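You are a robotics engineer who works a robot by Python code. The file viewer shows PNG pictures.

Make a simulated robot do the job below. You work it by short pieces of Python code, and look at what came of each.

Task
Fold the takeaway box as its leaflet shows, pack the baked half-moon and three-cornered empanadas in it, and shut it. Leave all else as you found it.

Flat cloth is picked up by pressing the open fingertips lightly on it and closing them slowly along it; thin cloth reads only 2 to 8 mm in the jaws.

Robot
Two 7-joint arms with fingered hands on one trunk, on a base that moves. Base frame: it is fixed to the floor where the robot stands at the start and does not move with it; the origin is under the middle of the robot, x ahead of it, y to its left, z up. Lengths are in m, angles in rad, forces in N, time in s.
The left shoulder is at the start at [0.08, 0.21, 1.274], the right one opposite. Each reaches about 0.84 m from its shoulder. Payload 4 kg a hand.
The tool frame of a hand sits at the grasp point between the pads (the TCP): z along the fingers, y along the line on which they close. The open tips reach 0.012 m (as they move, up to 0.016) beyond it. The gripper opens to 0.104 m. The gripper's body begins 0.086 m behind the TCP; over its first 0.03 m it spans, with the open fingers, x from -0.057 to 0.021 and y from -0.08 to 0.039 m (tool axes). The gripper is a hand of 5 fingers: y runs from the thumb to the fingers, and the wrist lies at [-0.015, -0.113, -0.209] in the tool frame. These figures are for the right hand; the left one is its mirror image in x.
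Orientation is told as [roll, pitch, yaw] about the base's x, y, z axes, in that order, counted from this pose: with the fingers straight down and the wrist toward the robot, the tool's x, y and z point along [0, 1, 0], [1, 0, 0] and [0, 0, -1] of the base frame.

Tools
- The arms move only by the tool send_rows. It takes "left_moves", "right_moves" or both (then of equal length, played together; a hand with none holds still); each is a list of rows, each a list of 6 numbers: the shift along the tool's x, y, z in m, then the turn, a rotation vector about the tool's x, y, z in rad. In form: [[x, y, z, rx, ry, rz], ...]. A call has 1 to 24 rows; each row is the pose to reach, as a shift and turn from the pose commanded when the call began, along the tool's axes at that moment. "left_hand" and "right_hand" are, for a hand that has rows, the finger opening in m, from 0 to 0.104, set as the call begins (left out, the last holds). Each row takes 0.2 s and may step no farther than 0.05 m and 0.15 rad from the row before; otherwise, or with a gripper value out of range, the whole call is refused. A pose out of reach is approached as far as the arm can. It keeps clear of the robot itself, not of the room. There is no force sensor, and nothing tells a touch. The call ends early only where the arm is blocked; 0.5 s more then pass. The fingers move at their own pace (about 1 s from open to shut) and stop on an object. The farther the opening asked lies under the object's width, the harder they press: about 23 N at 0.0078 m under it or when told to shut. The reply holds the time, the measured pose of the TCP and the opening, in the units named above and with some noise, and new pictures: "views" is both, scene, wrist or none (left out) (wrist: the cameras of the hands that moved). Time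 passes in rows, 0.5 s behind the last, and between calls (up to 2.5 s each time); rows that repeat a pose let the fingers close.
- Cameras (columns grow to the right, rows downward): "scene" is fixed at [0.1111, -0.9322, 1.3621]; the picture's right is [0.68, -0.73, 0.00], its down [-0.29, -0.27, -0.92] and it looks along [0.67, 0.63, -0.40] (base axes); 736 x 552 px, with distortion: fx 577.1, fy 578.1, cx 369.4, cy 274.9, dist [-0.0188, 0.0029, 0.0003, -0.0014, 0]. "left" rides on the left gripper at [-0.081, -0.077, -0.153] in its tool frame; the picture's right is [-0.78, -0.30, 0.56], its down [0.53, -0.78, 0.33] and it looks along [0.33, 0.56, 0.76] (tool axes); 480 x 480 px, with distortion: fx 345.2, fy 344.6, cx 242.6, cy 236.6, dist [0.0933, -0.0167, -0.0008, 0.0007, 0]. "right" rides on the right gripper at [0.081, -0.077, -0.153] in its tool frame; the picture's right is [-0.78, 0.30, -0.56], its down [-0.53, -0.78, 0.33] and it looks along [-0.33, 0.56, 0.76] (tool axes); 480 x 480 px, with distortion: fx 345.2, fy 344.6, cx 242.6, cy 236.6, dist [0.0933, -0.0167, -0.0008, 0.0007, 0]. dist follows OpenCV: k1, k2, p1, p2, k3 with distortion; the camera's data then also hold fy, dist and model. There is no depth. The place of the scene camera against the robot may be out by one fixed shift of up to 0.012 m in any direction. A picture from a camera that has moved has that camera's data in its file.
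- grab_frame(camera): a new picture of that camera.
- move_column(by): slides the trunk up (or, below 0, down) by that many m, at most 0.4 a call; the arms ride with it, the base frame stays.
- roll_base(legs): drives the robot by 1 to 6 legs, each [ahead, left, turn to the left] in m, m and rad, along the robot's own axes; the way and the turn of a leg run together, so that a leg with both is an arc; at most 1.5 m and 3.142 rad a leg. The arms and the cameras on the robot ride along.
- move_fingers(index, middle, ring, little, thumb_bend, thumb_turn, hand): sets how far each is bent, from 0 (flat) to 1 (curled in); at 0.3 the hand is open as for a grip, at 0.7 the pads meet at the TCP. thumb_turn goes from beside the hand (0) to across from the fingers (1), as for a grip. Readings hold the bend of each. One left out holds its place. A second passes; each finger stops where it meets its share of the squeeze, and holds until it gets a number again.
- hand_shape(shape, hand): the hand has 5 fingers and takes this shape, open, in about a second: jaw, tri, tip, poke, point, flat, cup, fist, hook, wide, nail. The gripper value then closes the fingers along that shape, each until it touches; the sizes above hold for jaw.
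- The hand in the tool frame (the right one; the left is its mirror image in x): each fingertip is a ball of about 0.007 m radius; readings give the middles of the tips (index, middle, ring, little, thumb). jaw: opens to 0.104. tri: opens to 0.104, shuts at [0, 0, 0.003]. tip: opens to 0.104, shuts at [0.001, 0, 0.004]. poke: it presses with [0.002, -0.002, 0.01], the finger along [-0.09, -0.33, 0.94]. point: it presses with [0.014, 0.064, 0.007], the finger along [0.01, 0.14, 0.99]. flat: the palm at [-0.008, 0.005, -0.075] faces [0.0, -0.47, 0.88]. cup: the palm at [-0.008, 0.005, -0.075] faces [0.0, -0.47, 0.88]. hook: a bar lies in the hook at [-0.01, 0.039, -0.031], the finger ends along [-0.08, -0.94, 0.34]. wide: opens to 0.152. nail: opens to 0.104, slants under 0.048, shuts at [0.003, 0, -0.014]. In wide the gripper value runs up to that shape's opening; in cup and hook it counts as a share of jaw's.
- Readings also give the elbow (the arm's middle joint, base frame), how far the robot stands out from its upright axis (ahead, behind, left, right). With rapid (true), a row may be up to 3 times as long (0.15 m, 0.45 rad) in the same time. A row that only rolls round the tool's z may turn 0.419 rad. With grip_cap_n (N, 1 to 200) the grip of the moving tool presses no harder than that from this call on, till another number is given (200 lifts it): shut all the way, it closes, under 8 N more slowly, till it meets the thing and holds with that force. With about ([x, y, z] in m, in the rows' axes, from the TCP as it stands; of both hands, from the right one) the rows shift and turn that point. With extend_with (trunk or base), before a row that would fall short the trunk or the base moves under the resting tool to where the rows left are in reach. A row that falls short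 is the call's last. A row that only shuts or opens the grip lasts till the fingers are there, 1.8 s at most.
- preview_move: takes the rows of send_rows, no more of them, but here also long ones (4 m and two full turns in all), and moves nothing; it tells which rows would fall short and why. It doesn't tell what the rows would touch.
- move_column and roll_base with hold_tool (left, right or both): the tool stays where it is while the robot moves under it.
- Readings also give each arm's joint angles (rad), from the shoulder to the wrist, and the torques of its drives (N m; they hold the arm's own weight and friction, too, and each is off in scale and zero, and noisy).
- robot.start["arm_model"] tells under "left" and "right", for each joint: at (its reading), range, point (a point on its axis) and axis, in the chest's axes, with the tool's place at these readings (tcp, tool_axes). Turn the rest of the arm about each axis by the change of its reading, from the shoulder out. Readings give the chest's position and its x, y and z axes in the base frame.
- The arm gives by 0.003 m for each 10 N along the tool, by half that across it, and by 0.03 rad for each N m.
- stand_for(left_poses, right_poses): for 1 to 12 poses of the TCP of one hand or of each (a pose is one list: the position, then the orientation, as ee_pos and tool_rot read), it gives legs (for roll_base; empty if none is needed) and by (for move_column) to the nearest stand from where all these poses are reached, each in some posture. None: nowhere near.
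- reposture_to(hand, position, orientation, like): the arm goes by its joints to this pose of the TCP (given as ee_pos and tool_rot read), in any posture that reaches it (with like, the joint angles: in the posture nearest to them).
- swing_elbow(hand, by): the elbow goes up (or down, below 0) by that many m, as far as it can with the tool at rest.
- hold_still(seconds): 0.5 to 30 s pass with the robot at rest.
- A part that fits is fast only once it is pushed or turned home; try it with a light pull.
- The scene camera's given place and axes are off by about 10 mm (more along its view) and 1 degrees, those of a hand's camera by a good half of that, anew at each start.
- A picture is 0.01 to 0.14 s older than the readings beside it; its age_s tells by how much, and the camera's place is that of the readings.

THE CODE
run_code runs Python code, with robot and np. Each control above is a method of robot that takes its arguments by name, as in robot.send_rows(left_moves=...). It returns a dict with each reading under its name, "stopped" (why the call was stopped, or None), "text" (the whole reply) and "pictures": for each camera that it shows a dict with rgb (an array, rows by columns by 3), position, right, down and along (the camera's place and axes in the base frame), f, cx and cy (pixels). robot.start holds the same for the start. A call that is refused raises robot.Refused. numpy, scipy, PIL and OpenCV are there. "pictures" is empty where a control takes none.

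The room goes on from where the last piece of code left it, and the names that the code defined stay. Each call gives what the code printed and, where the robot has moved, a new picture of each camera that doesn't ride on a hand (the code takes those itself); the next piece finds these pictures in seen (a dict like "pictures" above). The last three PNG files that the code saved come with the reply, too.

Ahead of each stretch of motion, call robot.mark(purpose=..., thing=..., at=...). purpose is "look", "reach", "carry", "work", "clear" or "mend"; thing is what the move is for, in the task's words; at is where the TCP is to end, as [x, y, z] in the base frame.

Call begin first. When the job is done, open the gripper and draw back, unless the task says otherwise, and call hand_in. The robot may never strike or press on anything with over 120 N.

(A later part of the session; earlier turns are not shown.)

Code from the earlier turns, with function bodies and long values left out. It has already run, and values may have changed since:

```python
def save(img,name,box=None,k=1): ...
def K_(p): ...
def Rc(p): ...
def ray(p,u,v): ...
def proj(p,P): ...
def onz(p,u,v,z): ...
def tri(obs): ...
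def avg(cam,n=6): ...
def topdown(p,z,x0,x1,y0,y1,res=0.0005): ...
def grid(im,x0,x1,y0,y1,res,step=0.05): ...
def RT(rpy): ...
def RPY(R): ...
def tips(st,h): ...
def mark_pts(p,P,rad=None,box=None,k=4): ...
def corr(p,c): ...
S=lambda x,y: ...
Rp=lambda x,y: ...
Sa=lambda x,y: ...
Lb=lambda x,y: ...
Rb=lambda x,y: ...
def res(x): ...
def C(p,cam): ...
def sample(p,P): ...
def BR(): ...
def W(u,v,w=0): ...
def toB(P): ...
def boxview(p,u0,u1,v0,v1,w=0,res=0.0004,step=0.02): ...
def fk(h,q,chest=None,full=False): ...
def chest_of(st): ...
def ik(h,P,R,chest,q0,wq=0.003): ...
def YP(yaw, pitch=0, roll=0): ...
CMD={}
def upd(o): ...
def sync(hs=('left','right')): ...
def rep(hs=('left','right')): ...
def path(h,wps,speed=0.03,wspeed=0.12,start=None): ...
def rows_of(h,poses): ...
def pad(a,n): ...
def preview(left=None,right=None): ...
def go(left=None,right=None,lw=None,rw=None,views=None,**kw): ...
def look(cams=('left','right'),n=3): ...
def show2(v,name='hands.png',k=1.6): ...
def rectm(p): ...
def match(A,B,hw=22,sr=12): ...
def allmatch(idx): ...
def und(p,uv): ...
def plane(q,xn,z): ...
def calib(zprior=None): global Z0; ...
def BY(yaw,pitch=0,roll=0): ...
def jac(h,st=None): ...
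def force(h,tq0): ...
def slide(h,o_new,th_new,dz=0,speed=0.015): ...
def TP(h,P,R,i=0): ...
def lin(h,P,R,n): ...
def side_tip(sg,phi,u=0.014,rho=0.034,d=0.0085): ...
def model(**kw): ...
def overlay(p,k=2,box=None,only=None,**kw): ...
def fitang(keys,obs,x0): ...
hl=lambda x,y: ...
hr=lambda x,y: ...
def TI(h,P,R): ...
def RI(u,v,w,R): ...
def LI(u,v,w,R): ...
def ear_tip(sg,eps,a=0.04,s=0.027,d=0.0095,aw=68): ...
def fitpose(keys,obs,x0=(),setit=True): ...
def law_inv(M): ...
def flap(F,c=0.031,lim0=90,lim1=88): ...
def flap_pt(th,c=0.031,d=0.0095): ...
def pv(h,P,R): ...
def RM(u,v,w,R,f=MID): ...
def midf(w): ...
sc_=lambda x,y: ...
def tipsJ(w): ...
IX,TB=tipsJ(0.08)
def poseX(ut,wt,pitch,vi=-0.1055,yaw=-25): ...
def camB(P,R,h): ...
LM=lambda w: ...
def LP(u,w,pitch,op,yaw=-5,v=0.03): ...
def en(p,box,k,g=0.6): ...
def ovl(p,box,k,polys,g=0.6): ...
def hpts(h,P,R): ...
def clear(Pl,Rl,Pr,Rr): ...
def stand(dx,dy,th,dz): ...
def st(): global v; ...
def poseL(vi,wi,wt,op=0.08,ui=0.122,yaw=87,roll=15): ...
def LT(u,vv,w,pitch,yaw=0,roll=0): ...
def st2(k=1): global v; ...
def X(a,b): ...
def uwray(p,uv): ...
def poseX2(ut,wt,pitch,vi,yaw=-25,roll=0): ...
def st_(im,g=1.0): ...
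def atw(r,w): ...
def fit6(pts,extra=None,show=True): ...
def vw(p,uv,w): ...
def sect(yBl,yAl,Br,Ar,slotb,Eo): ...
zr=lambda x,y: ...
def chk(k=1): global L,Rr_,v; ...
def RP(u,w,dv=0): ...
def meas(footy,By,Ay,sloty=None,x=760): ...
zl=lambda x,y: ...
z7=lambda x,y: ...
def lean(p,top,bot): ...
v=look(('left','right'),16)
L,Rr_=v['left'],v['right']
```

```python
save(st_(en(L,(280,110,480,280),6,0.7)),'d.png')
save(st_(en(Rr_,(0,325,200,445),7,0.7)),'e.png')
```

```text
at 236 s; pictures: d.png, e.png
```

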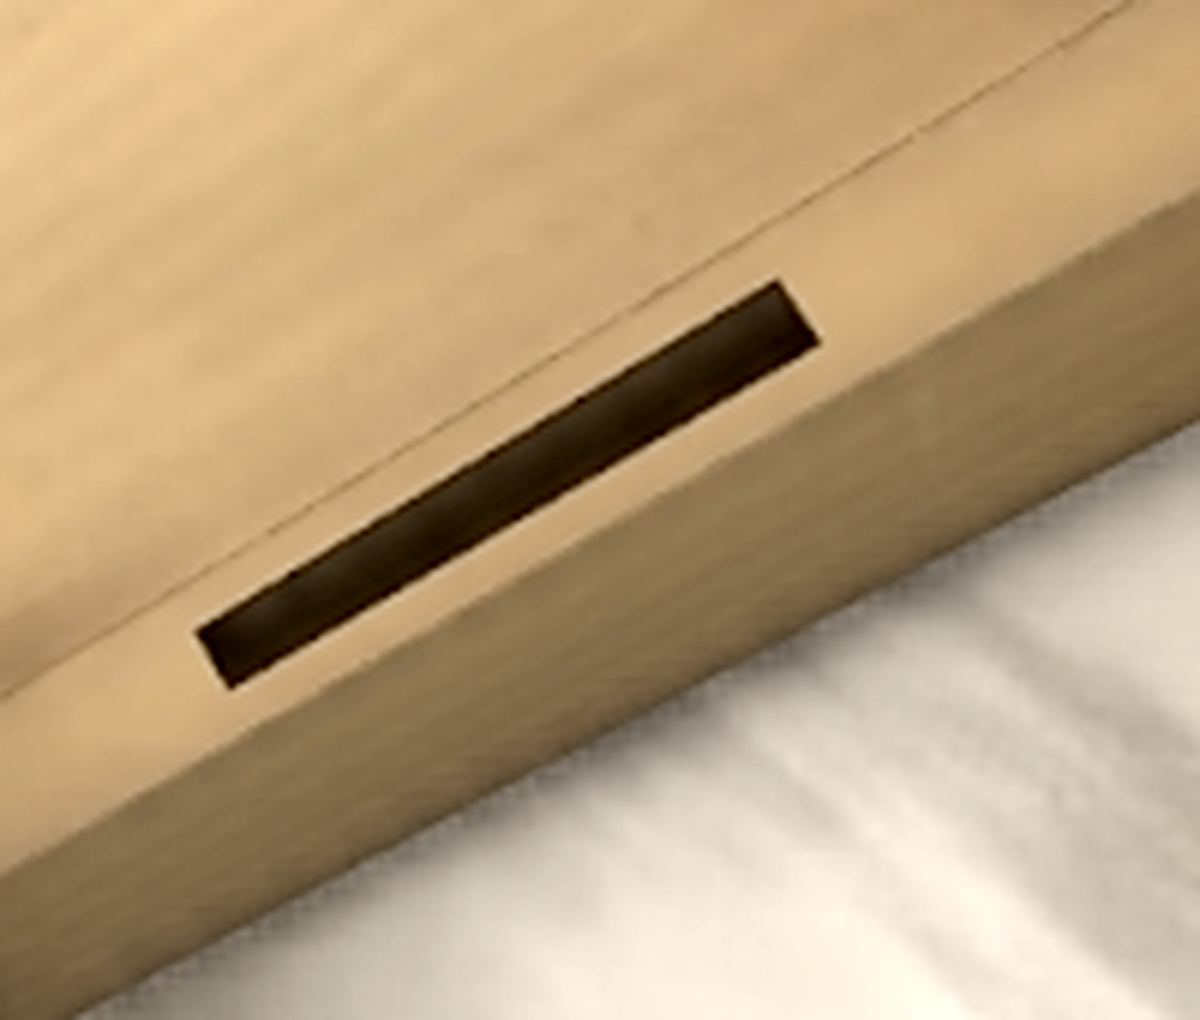

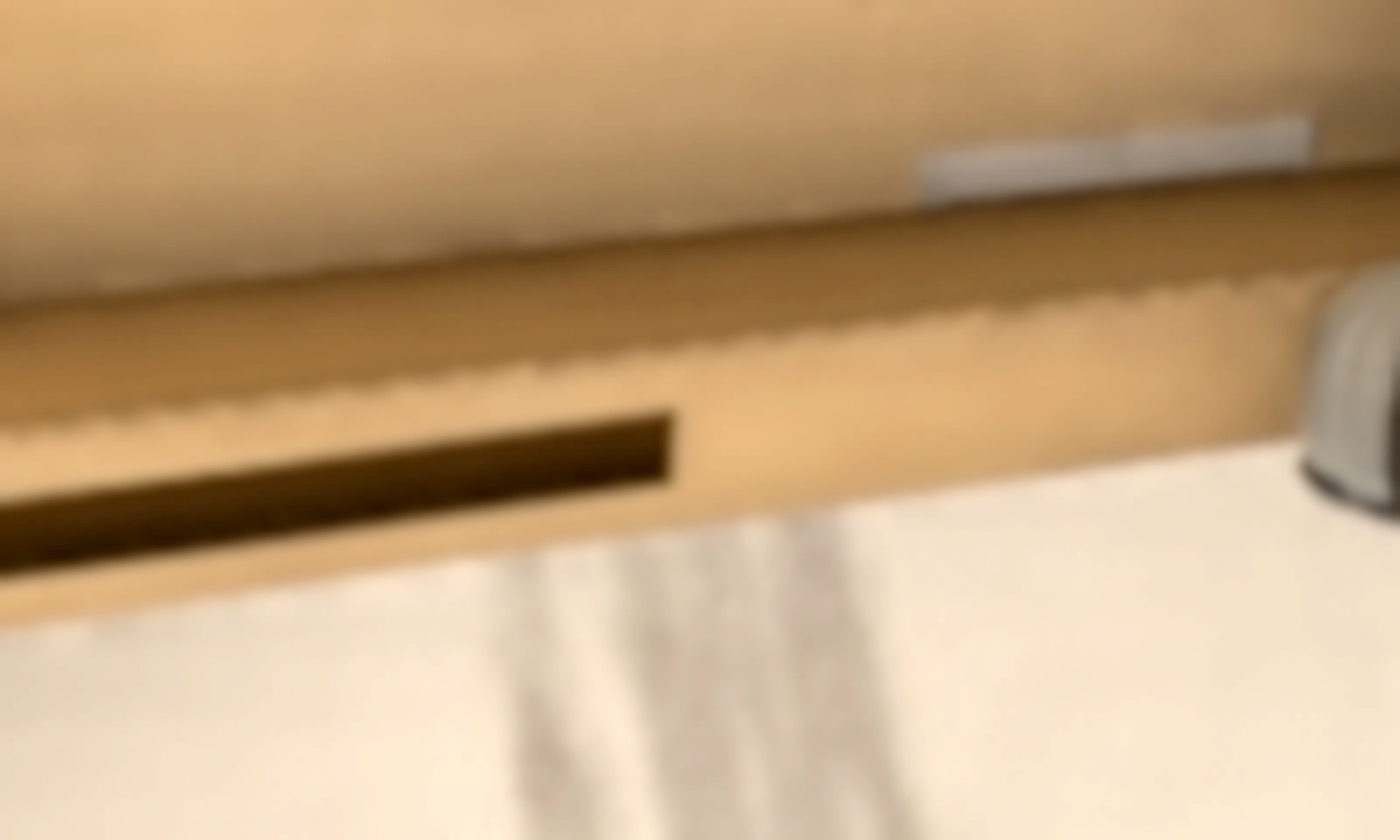

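```python
zl=lambda x,y:(280+x/6-.5,110+y/6-.5);z7=lambda x,y:(x/7-.5,325+y/7-.5)
for nm,a,b in(('slot back corner',(778,281),(675,410)),('slot front corner',(821,342),(672,484)),('B',(750,232),(677,340)),('A',(845,390),(670,528))):
    print(nm,X(uwray(L,zl(*a)),uwray(Rr_,z7(*b))).round(4))
print('front foot',atw(uwray(L,zl(900,580)),0.0).round(4))
for nm,b in (('slot back',(1120,133)),('tab',(1120,188)),('wall edge',(800,220))): print(nm,atw(uwray(Rr_,z7(*b)),0.0).round(4),atw(uwray(Rr_,z7(*b)),0.004).round(4))
```

```text
slot back corner [0.0079 0.0511]
slot front corner [0.0032 0.0502]
B [0.012  0.0507]
A [0.0001 0.0488]
front foot [-0.0004  0.    ]
slot back [0.0124 0.    ] [0.0131 0.004 ]
tab [0.0077 0.    ] [0.0085 0.004 ]
wall edge [0.0077 0.    ] [0.0086 0.004 ]
at 236 s; pictures: none, as the robot has not moved
```

```python
robot.mark(purpose='clear',thing='top strip of the takeaway box',at=[float(x) for x in RP(0.005,0.069)[0]])
o=go(right=path('right',[RP(0.003,0.052,-0.002)+(0.002,),RP(0.005,0.069,-0.002)+(0.005,)]))
chk();rep(['right'])
v=look(('left','right'),16);L,Rr_=v['left'],v['right']
save(st_(en(Rr_,(105,325,205,360),14,0.8)),'c.png')
```

```text
L [[0.0181, 0.0703, 0.0142], [0.0254, 0.0871, 0.0125], [0.0477, 0.1024, 0.008], [0.057, 0.1211, 0.0296], [-0.0051, 0.074, 0.0196]] 0.0091 [0.61, 0.54, 0.36, 0.31, 0.76, 1.0]
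R [[0.083, -0.1084, 0.037], [0.0744, -0.1226, 0.0347], [0.0691, -0.1379, 0.0356], [0.0619, -0.1544, 0.0473], [0.0048, -0.0734, 0.0678]]
F [-1.9  2.5  1.2] [-0.9 -0.3  4.6]
right pos [ 0.7529 -0.2533  0.9075] box [ 0.0424 -0.0931  0.0556] err mm [-2.1  1.1  0.3] rot err [ 0.002 -0.007  0.006] w 0.0771 
   bend [0.39, 0.39, 0.39, 0.4, 0.41, 0.99] q [1.059, 0.838, -1.356, 1.616, 0.674, -1.471, 0.923] tq [-0.21, 9.68, 4.06, 4.63, -0.32, 0.6, -0.04]
at 238 s; pictures: scene, hands.png, d.png, c.png
```

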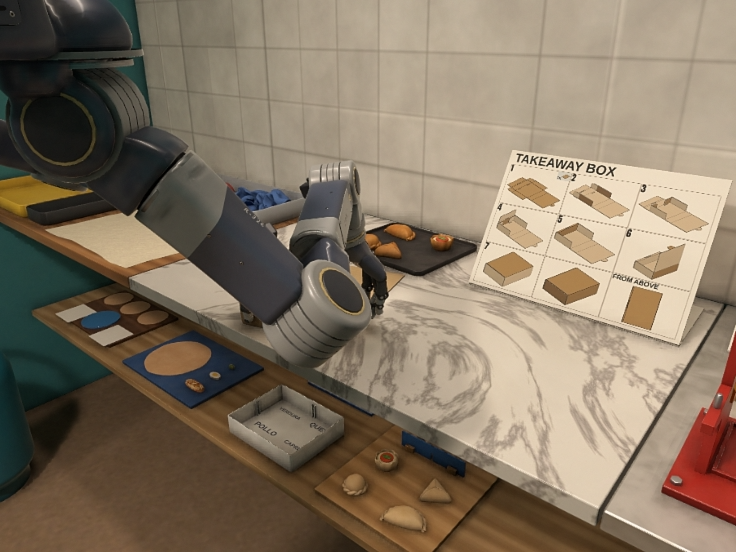

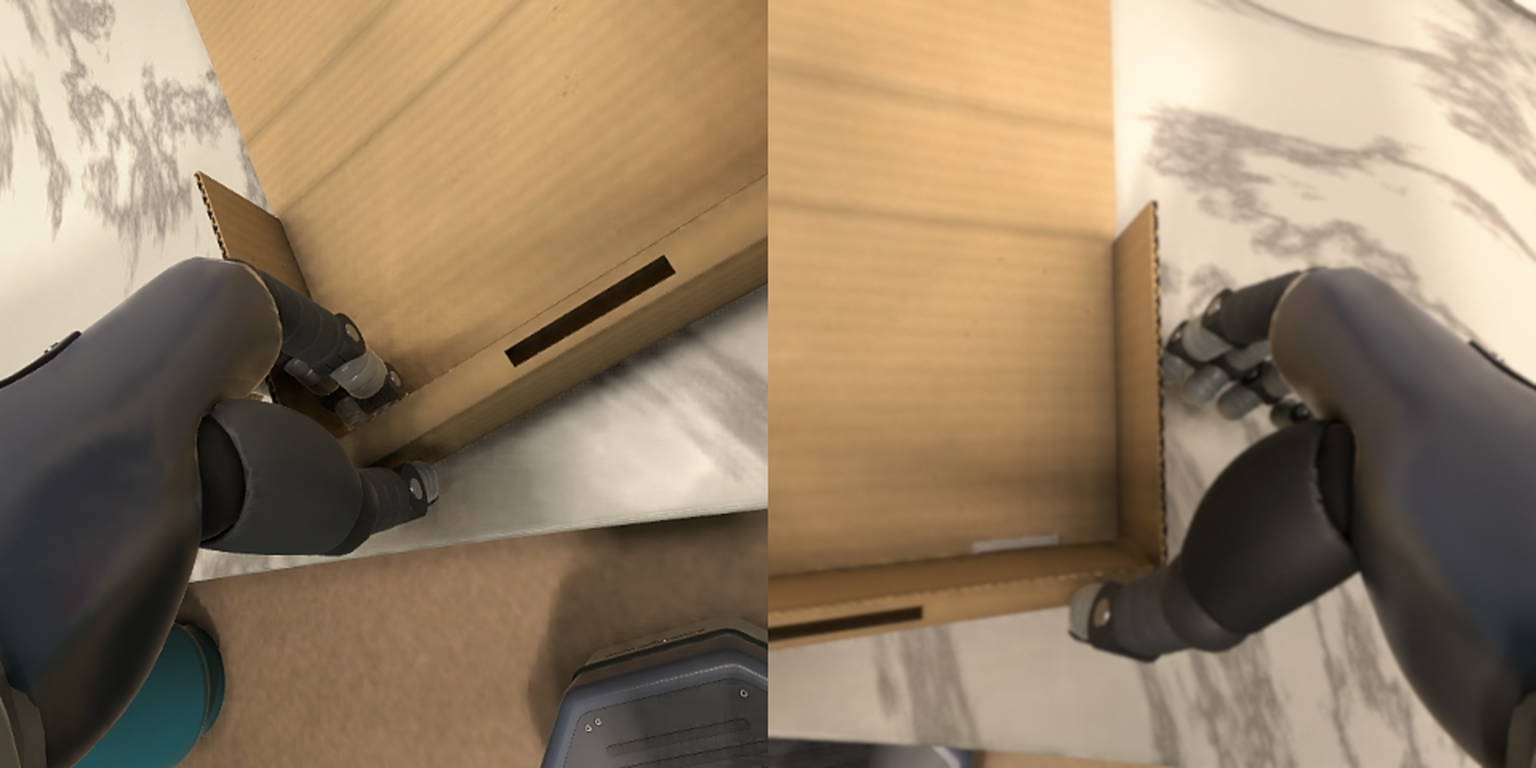

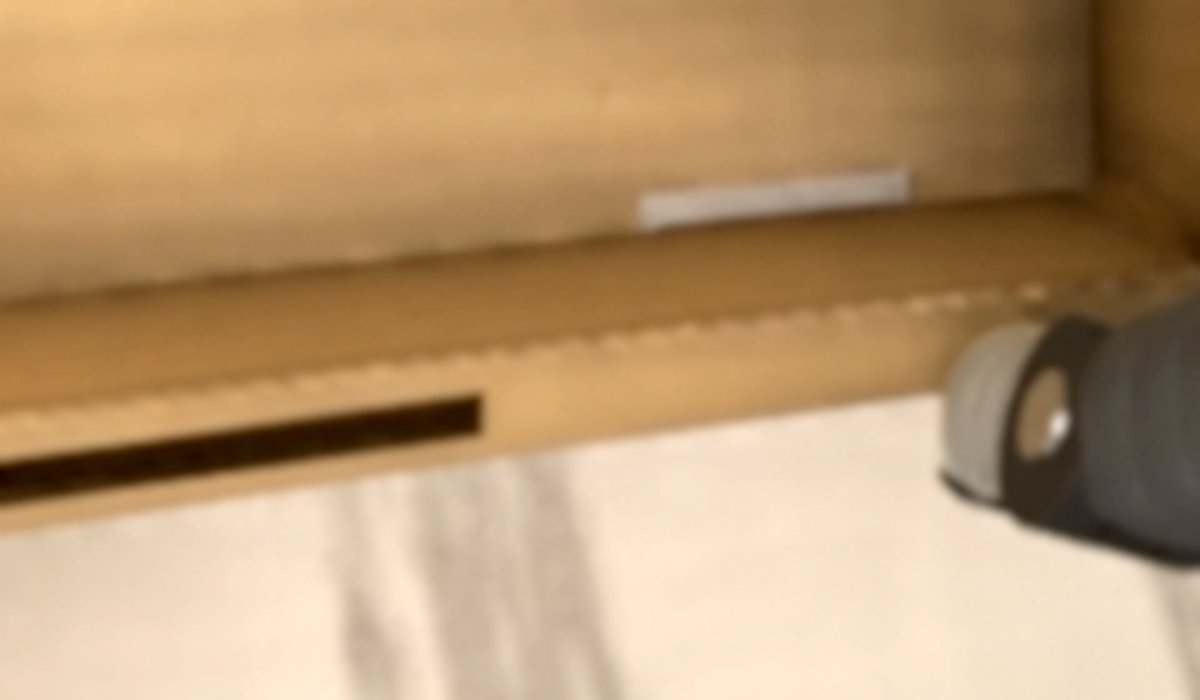

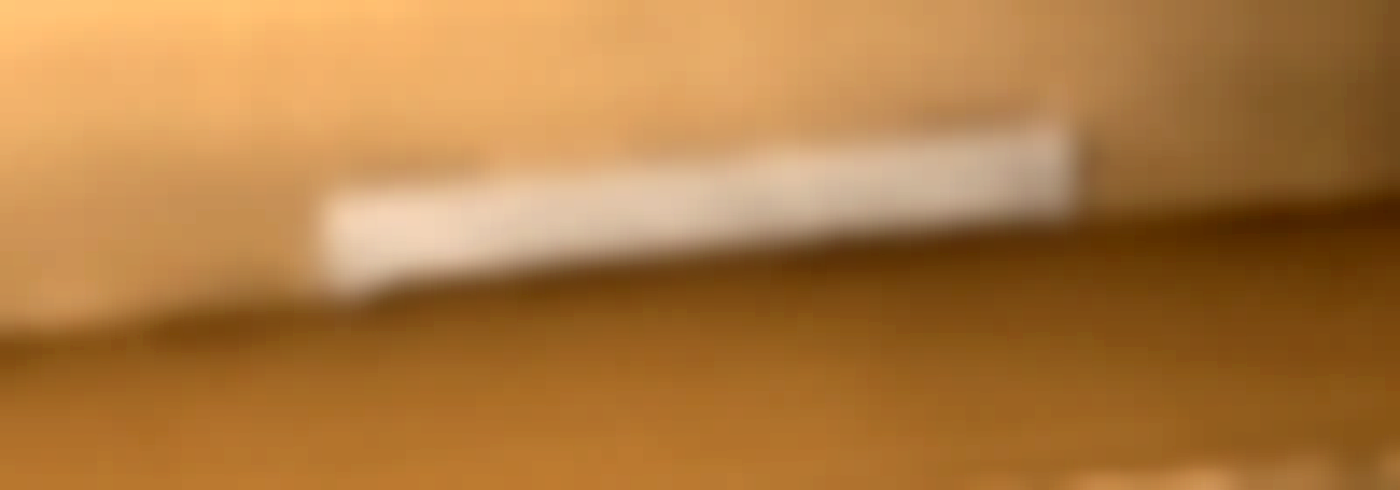

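```python
robot.mark(purpose='mend',thing='inner wall of the takeaway box',at=[float(x) for x in CMD['left'][0]])
o=upd(robot.move_fingers(index=0.545,middle=0.545,hand='left'))
chk()
v=look(('left','right'),10);L,Rr_=v['left'],v['right']
```

```text
L [[0.0299, 0.0713, 0.0129], [0.0283, 0.0896, 0.0122], [0.0485, 0.1041, 0.0071], [0.0573, 0.1213, 0.0294], [-0.0049, 0.0744, 0.0197]] 0.0207 [0.53, 0.53, 0.35, 0.31, 0.77, 1.0]
R [[0.0829, -0.1084, 0.0367], [0.0743, -0.1226, 0.0344], [0.0689, -0.1379, 0.0353], [0.0617, -0.1544, 0.047], [0.002, -0.0703, 0.0686]]
F [-1.5  2.2  0.7] [ 0.5 -0.8  2.9]
at 239 s; pictures: scene, hands.png, d.png
```

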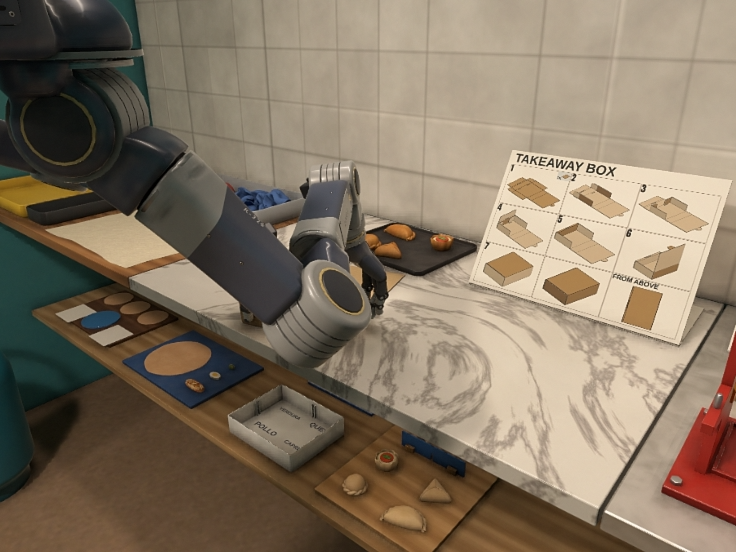

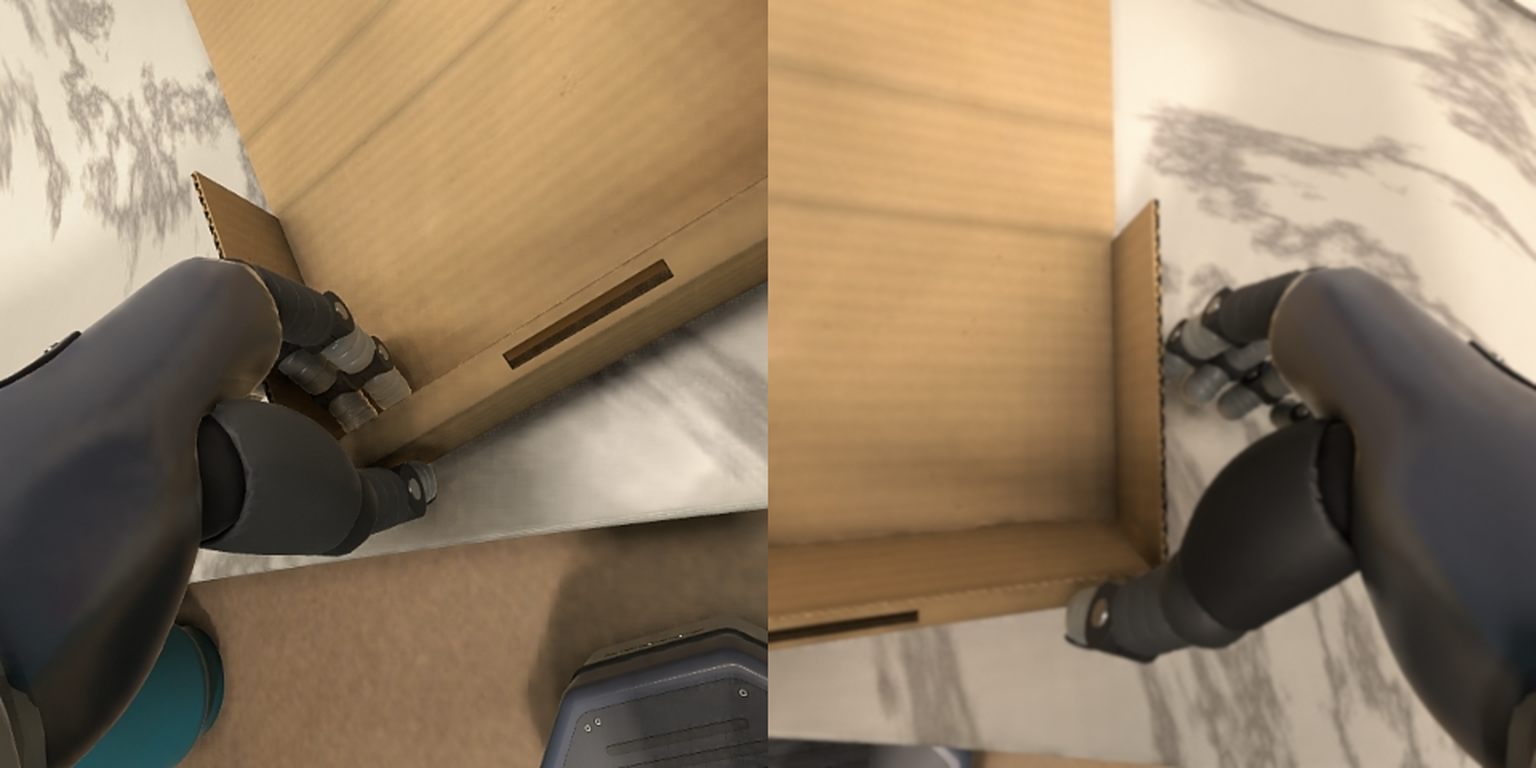

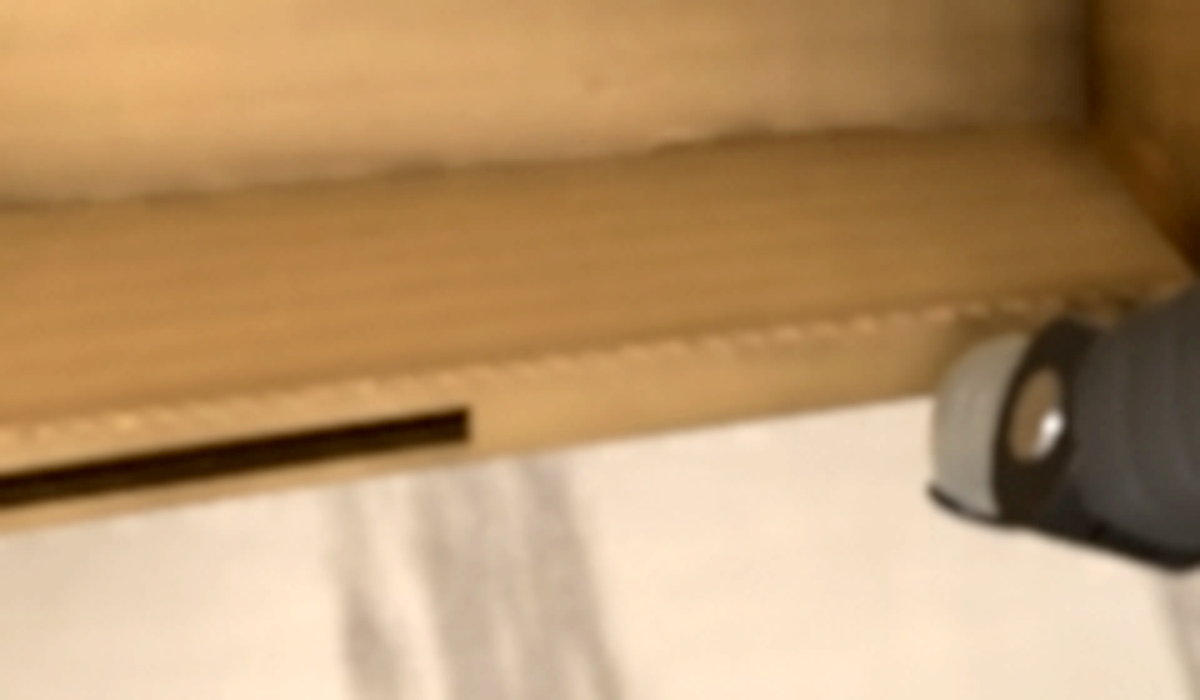

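```python
meas(135,333,420)
lean(Rr_,hr(1154,201),hr(1113,242))
lean(L,hl(197,172),hl(278,218))
Bu=vw(Rr_,zr(760,333),0.056)[0]
ut=Bu+0.004
print(Bu,toB(CMD['right'][0]+CMD['right'][1]@TB))
```

```text
foot [array([ 0.0224, -0.0518,  0.003 ]), array([ 0.0229, -0.0515,  0.007 ])]
B [array([ 0.0091, -0.0483,  0.05  ]), array([ 0.0103, -0.0479,  0.055 ])]
A [ 0.0009 -0.0484  0.05  ]
foot [ 0.1445 -0.0961  0.002 ] top(u fixed) [ 0.1445 -0.1003  0.0475] lean in deg -5.3 | top(w fixed) [ 0.143  -0.0993  0.0505] -3.7
foot [0.1433 0.0945 0.002 ] top(u fixed) [0.1433 0.0969 0.0488] lean in deg -2.9 | top(w fixed) [0.141  0.0957 0.0505] -1.4
0.01050979900172664 [ 0.005  -0.0727  0.069 ]
at 239 s; pictures: none, as the robot has not moved
```

```python
robot.mark(purpose='work',thing='top strip of the takeaway box',at=[float(x) for x in RP(0.018,0.044)[0]])
o=go(right=path('right',[RP(0.0155,0.068,-0.002)+(0.006,),RP(0.0165,0.060,-0.002)+(0.005,),RP(0.018,0.044,-0.002)+(0.004,)]))
chk();rep(['right'])
v=look(('left','right'),12);L,Rr_=v['left'],v['right']
save(st_(en(Rr_,(105,340,205,375),14,0.8)),'c.png')
```

```text
L [[0.0264, 0.0706, 0.0131], [0.0254, 0.0879, 0.0126], [0.0469, 0.1034, 0.0078], [0.0564, 0.1209, 0.03], [-0.0057, 0.0739, 0.02]] 0.0173 [0.55, 0.55, 0.36, 0.31, 0.77, 1.0]
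R [[0.0981, -0.1092, 0.0191], [0.0895, -0.1233, 0.0168], [0.0841, -0.1386, 0.0176], [0.0772, -0.1553, 0.0292], [0.0137, -0.0696, 0.0564]]
F [-0.6  1.5 17.7] [0.5 0.3 3.3]
right pos [ 0.7679 -0.2495  0.8907] box [ 0.0578 -0.0942  0.0388] err mm [0.6 0.9 8.5] rot err [0.01  0.018 0.007] w 0.0812 
   bend [0.39, 0.39, 0.39, 0.4, 0.38, 0.98] q [0.993, 0.84, -1.325, 1.496, 0.693, -1.419, 0.887] tq [-1.65, 5.19, -0.5, 0.61, -0.11, -0.46, -0.3]
at 242 s; pictures: scene, hands.png, d.png, c.png
```

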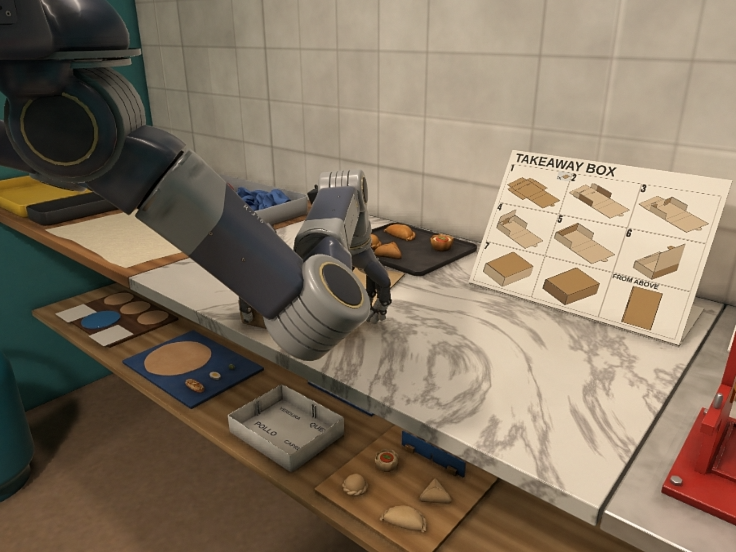

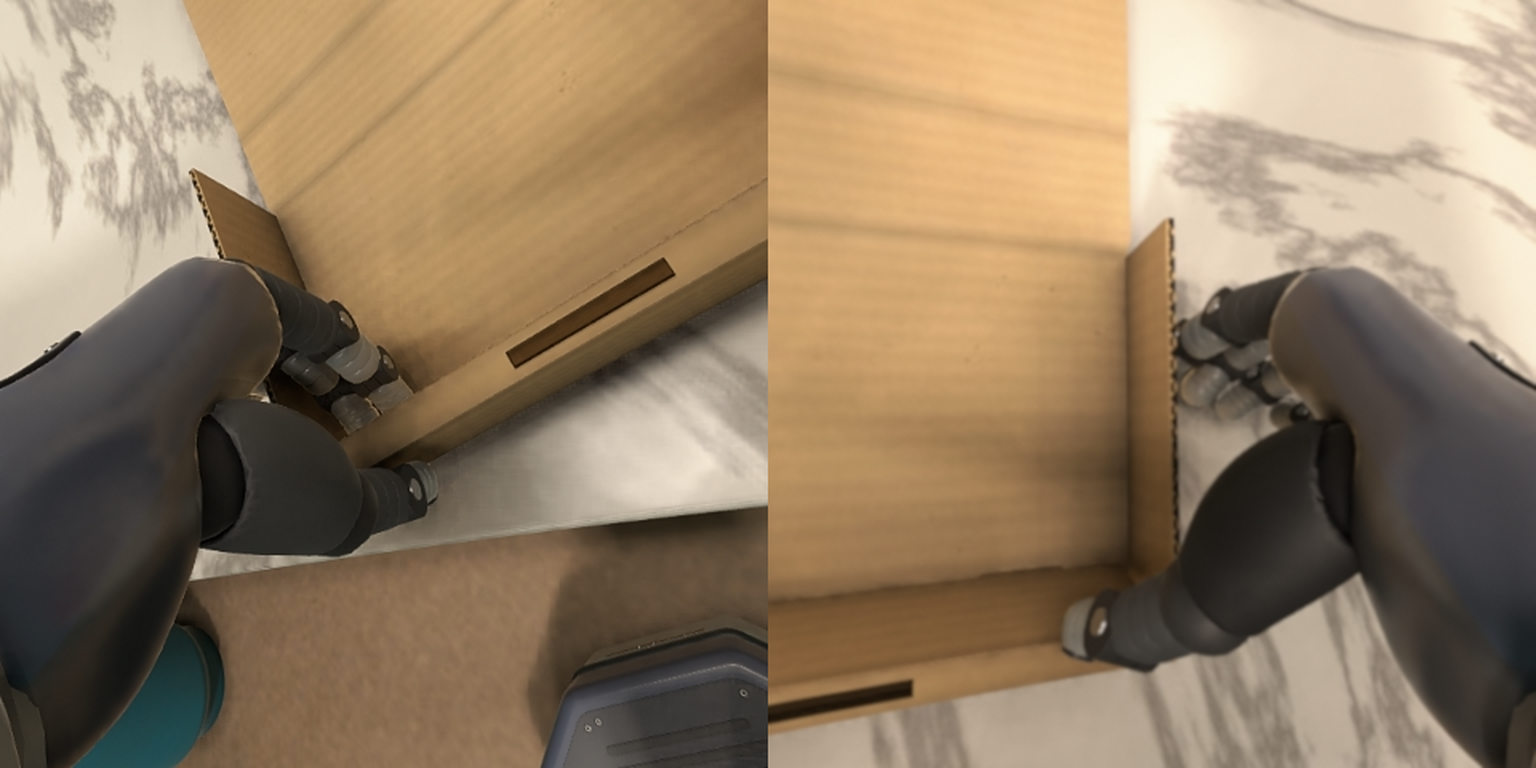

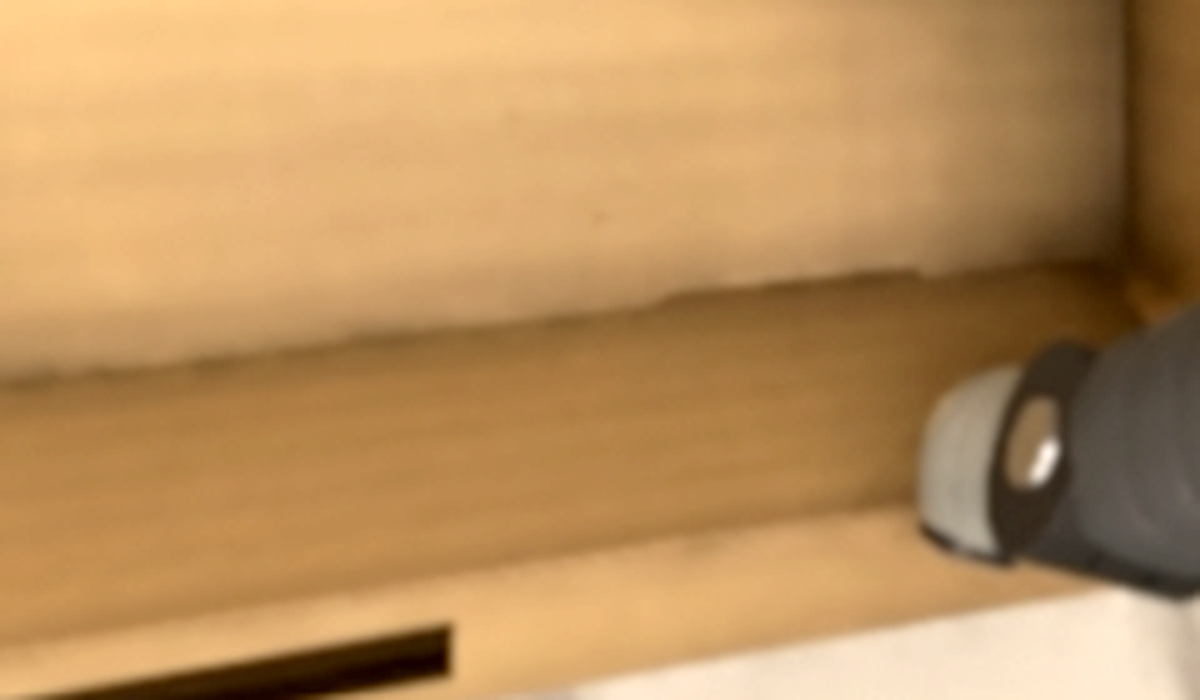

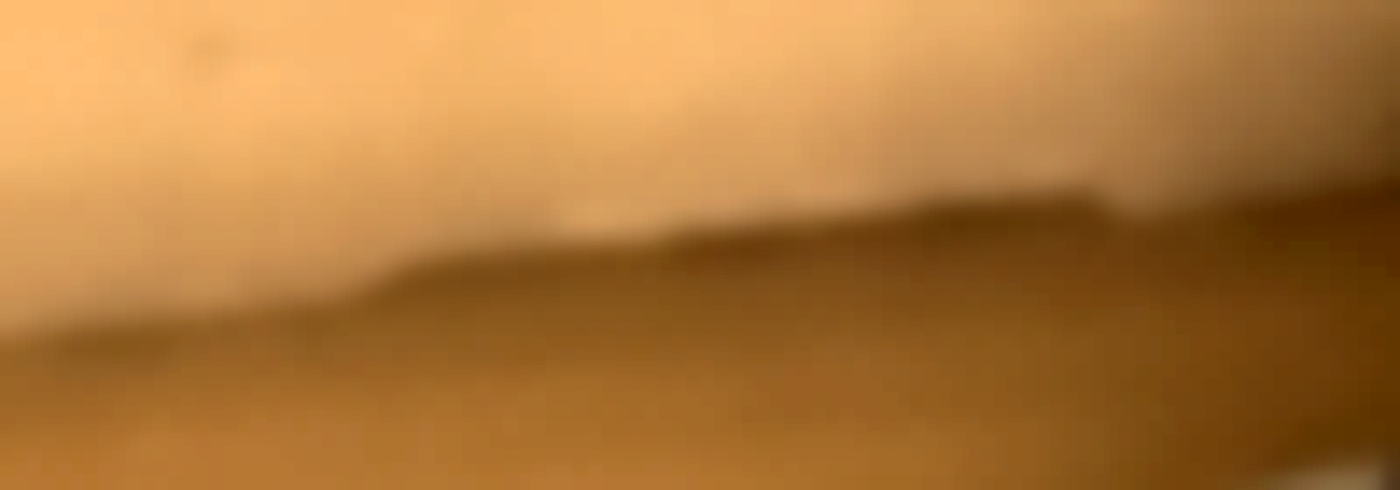

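```python
robot.mark(purpose='work',thing='inner wall of the takeaway box',at=[float(x) for x in CMD['left'][0]])
o=upd(robot.move_fingers(index=0.60,middle=0.60,hand='left'))
chk()
v=look(('left','right'),12);L,Rr_=v['left'],v['right']
save(st_(en(Rr_,(105,340,205,375),14,0.8)),'c.png')
```

```text
L [[0.0208, 0.0709, 0.0142], [0.0212, 0.0878, 0.014], [0.0459, 0.1035, 0.0089], [0.0568, 0.1214, 0.0307], [-0.0073, 0.0746, 0.0203]] 0.0133 [0.59, 0.57, 0.37, 0.31, 0.77, 1.0]
R [[0.0983, -0.1064, 0.0198], [0.0897, -0.1206, 0.0175], [0.0845, -0.1359, 0.0182], [0.0776, -0.1527, 0.0298], [0.017, -0.0685, 0.0552]]
F [-7.8  2.6 22.7] [2.1 0.3 2.9]
at 243 s; pictures: scene, hands.png, d.png, c.png
```

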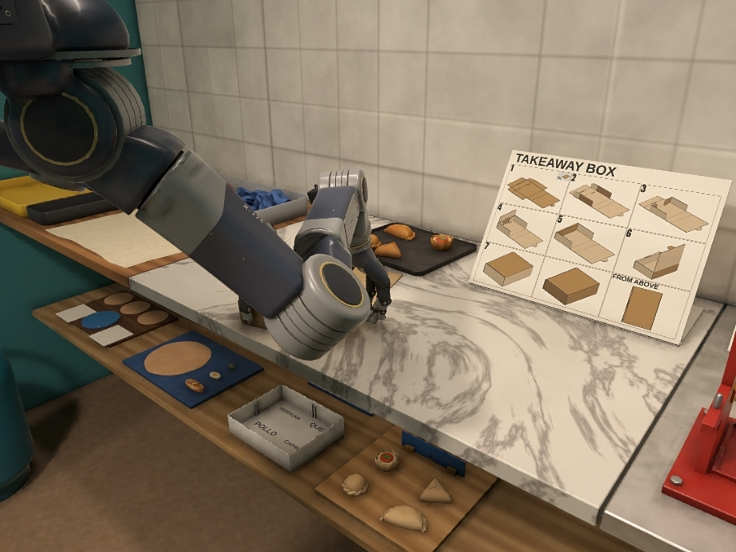

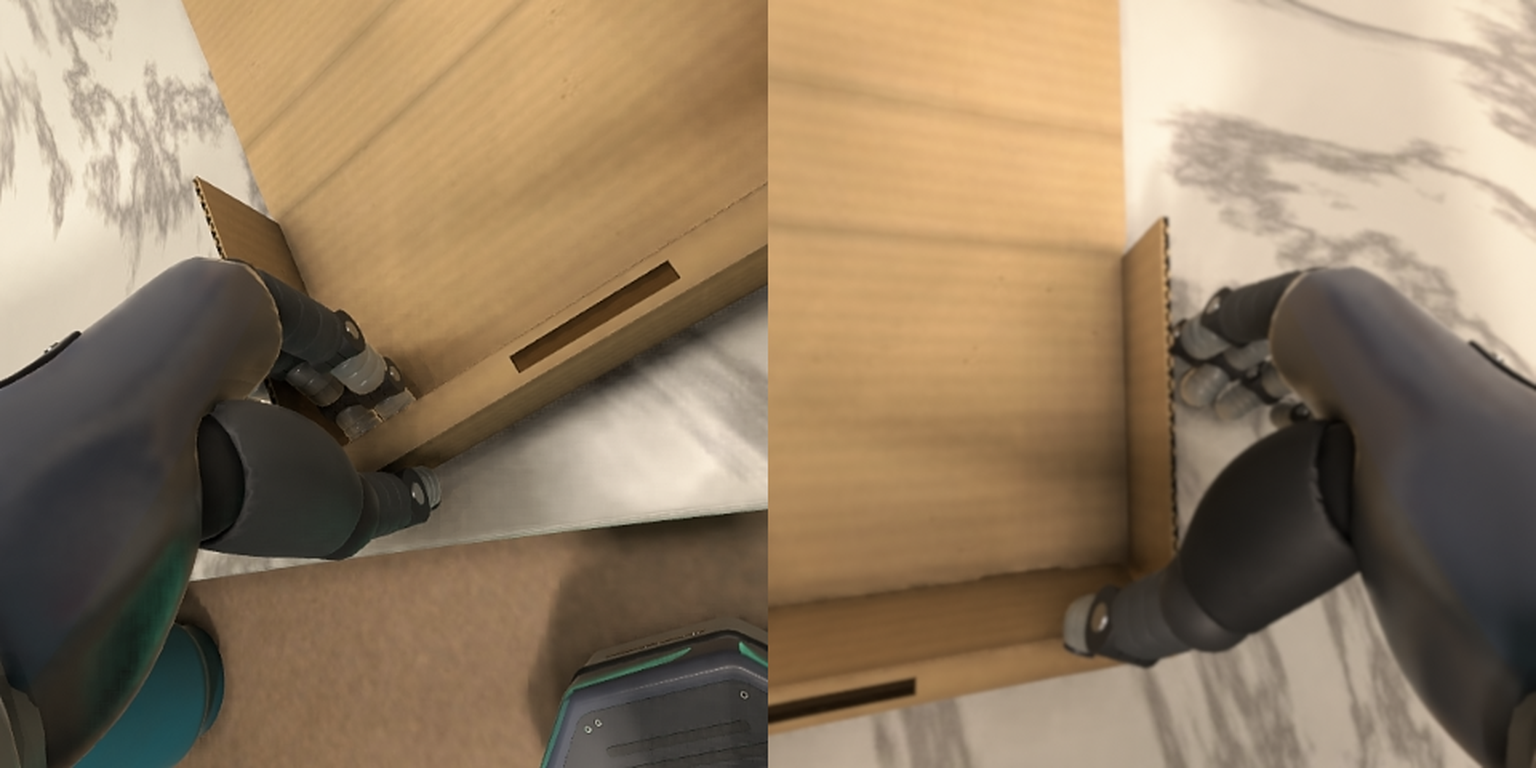

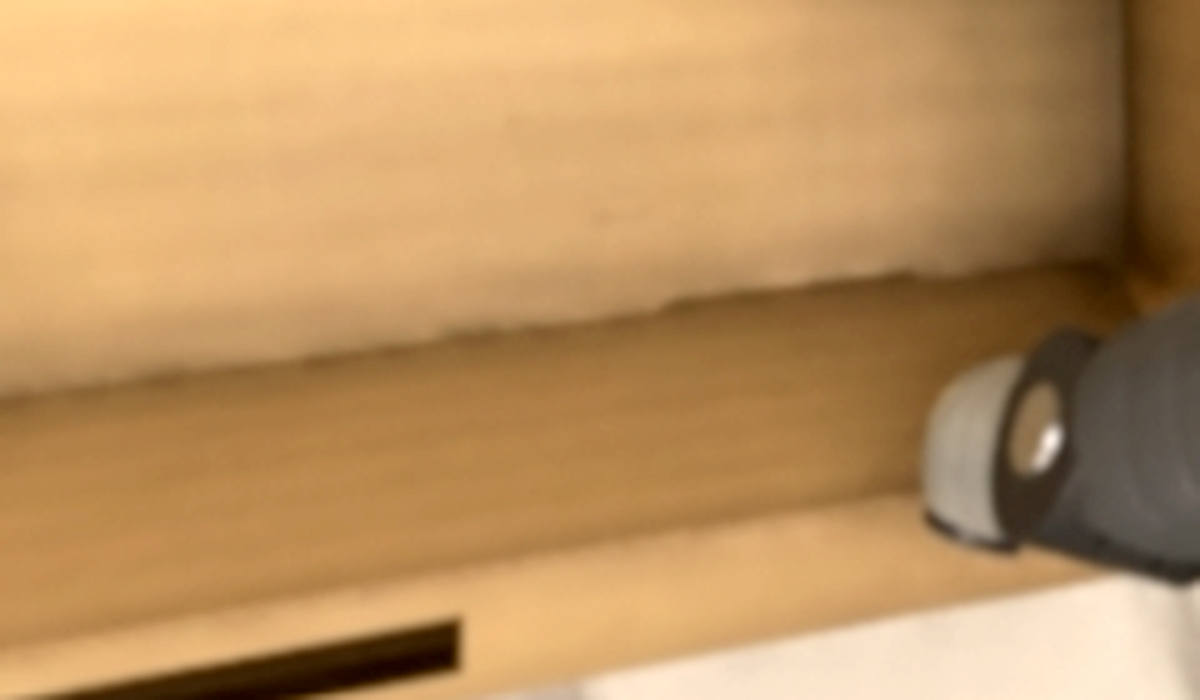

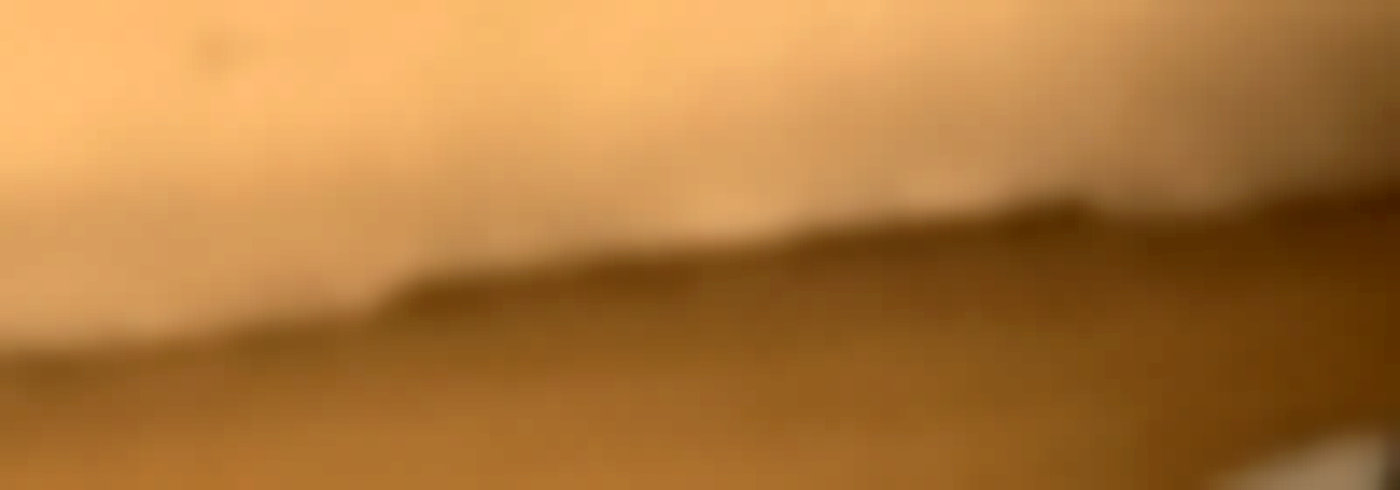

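```python
o=upd(robot.move_fingers(index=0.635,middle=0.635,hand='left'))
chk()
v=look(('left','right'),12);L,Rr_=v['left'],v['right']
save(st_(en(Rr_,(105,340,205,375),14,0.8)),'c.png')
```

```text
L [[0.0195, 0.0702, 0.0147], [0.0194, 0.0865, 0.0146], [0.0445, 0.1042, 0.009], [0.0569, 0.1218, 0.0307], [-0.0086, 0.0744, 0.0203]] 0.0138 [0.59, 0.58, 0.38, 0.31, 0.75, 1.0]
R [[0.098, -0.1061, 0.02], [0.0894, -0.1203, 0.0177], [0.0841, -0.1356, 0.0184], [0.0773, -0.1524, 0.03], [0.0158, -0.0693, 0.0549]]
F [-9.4  2.5 24.2] [2.5 0.8 2.4]
at 244 s; pictures: scene, hands.png, d.png, c.png
```

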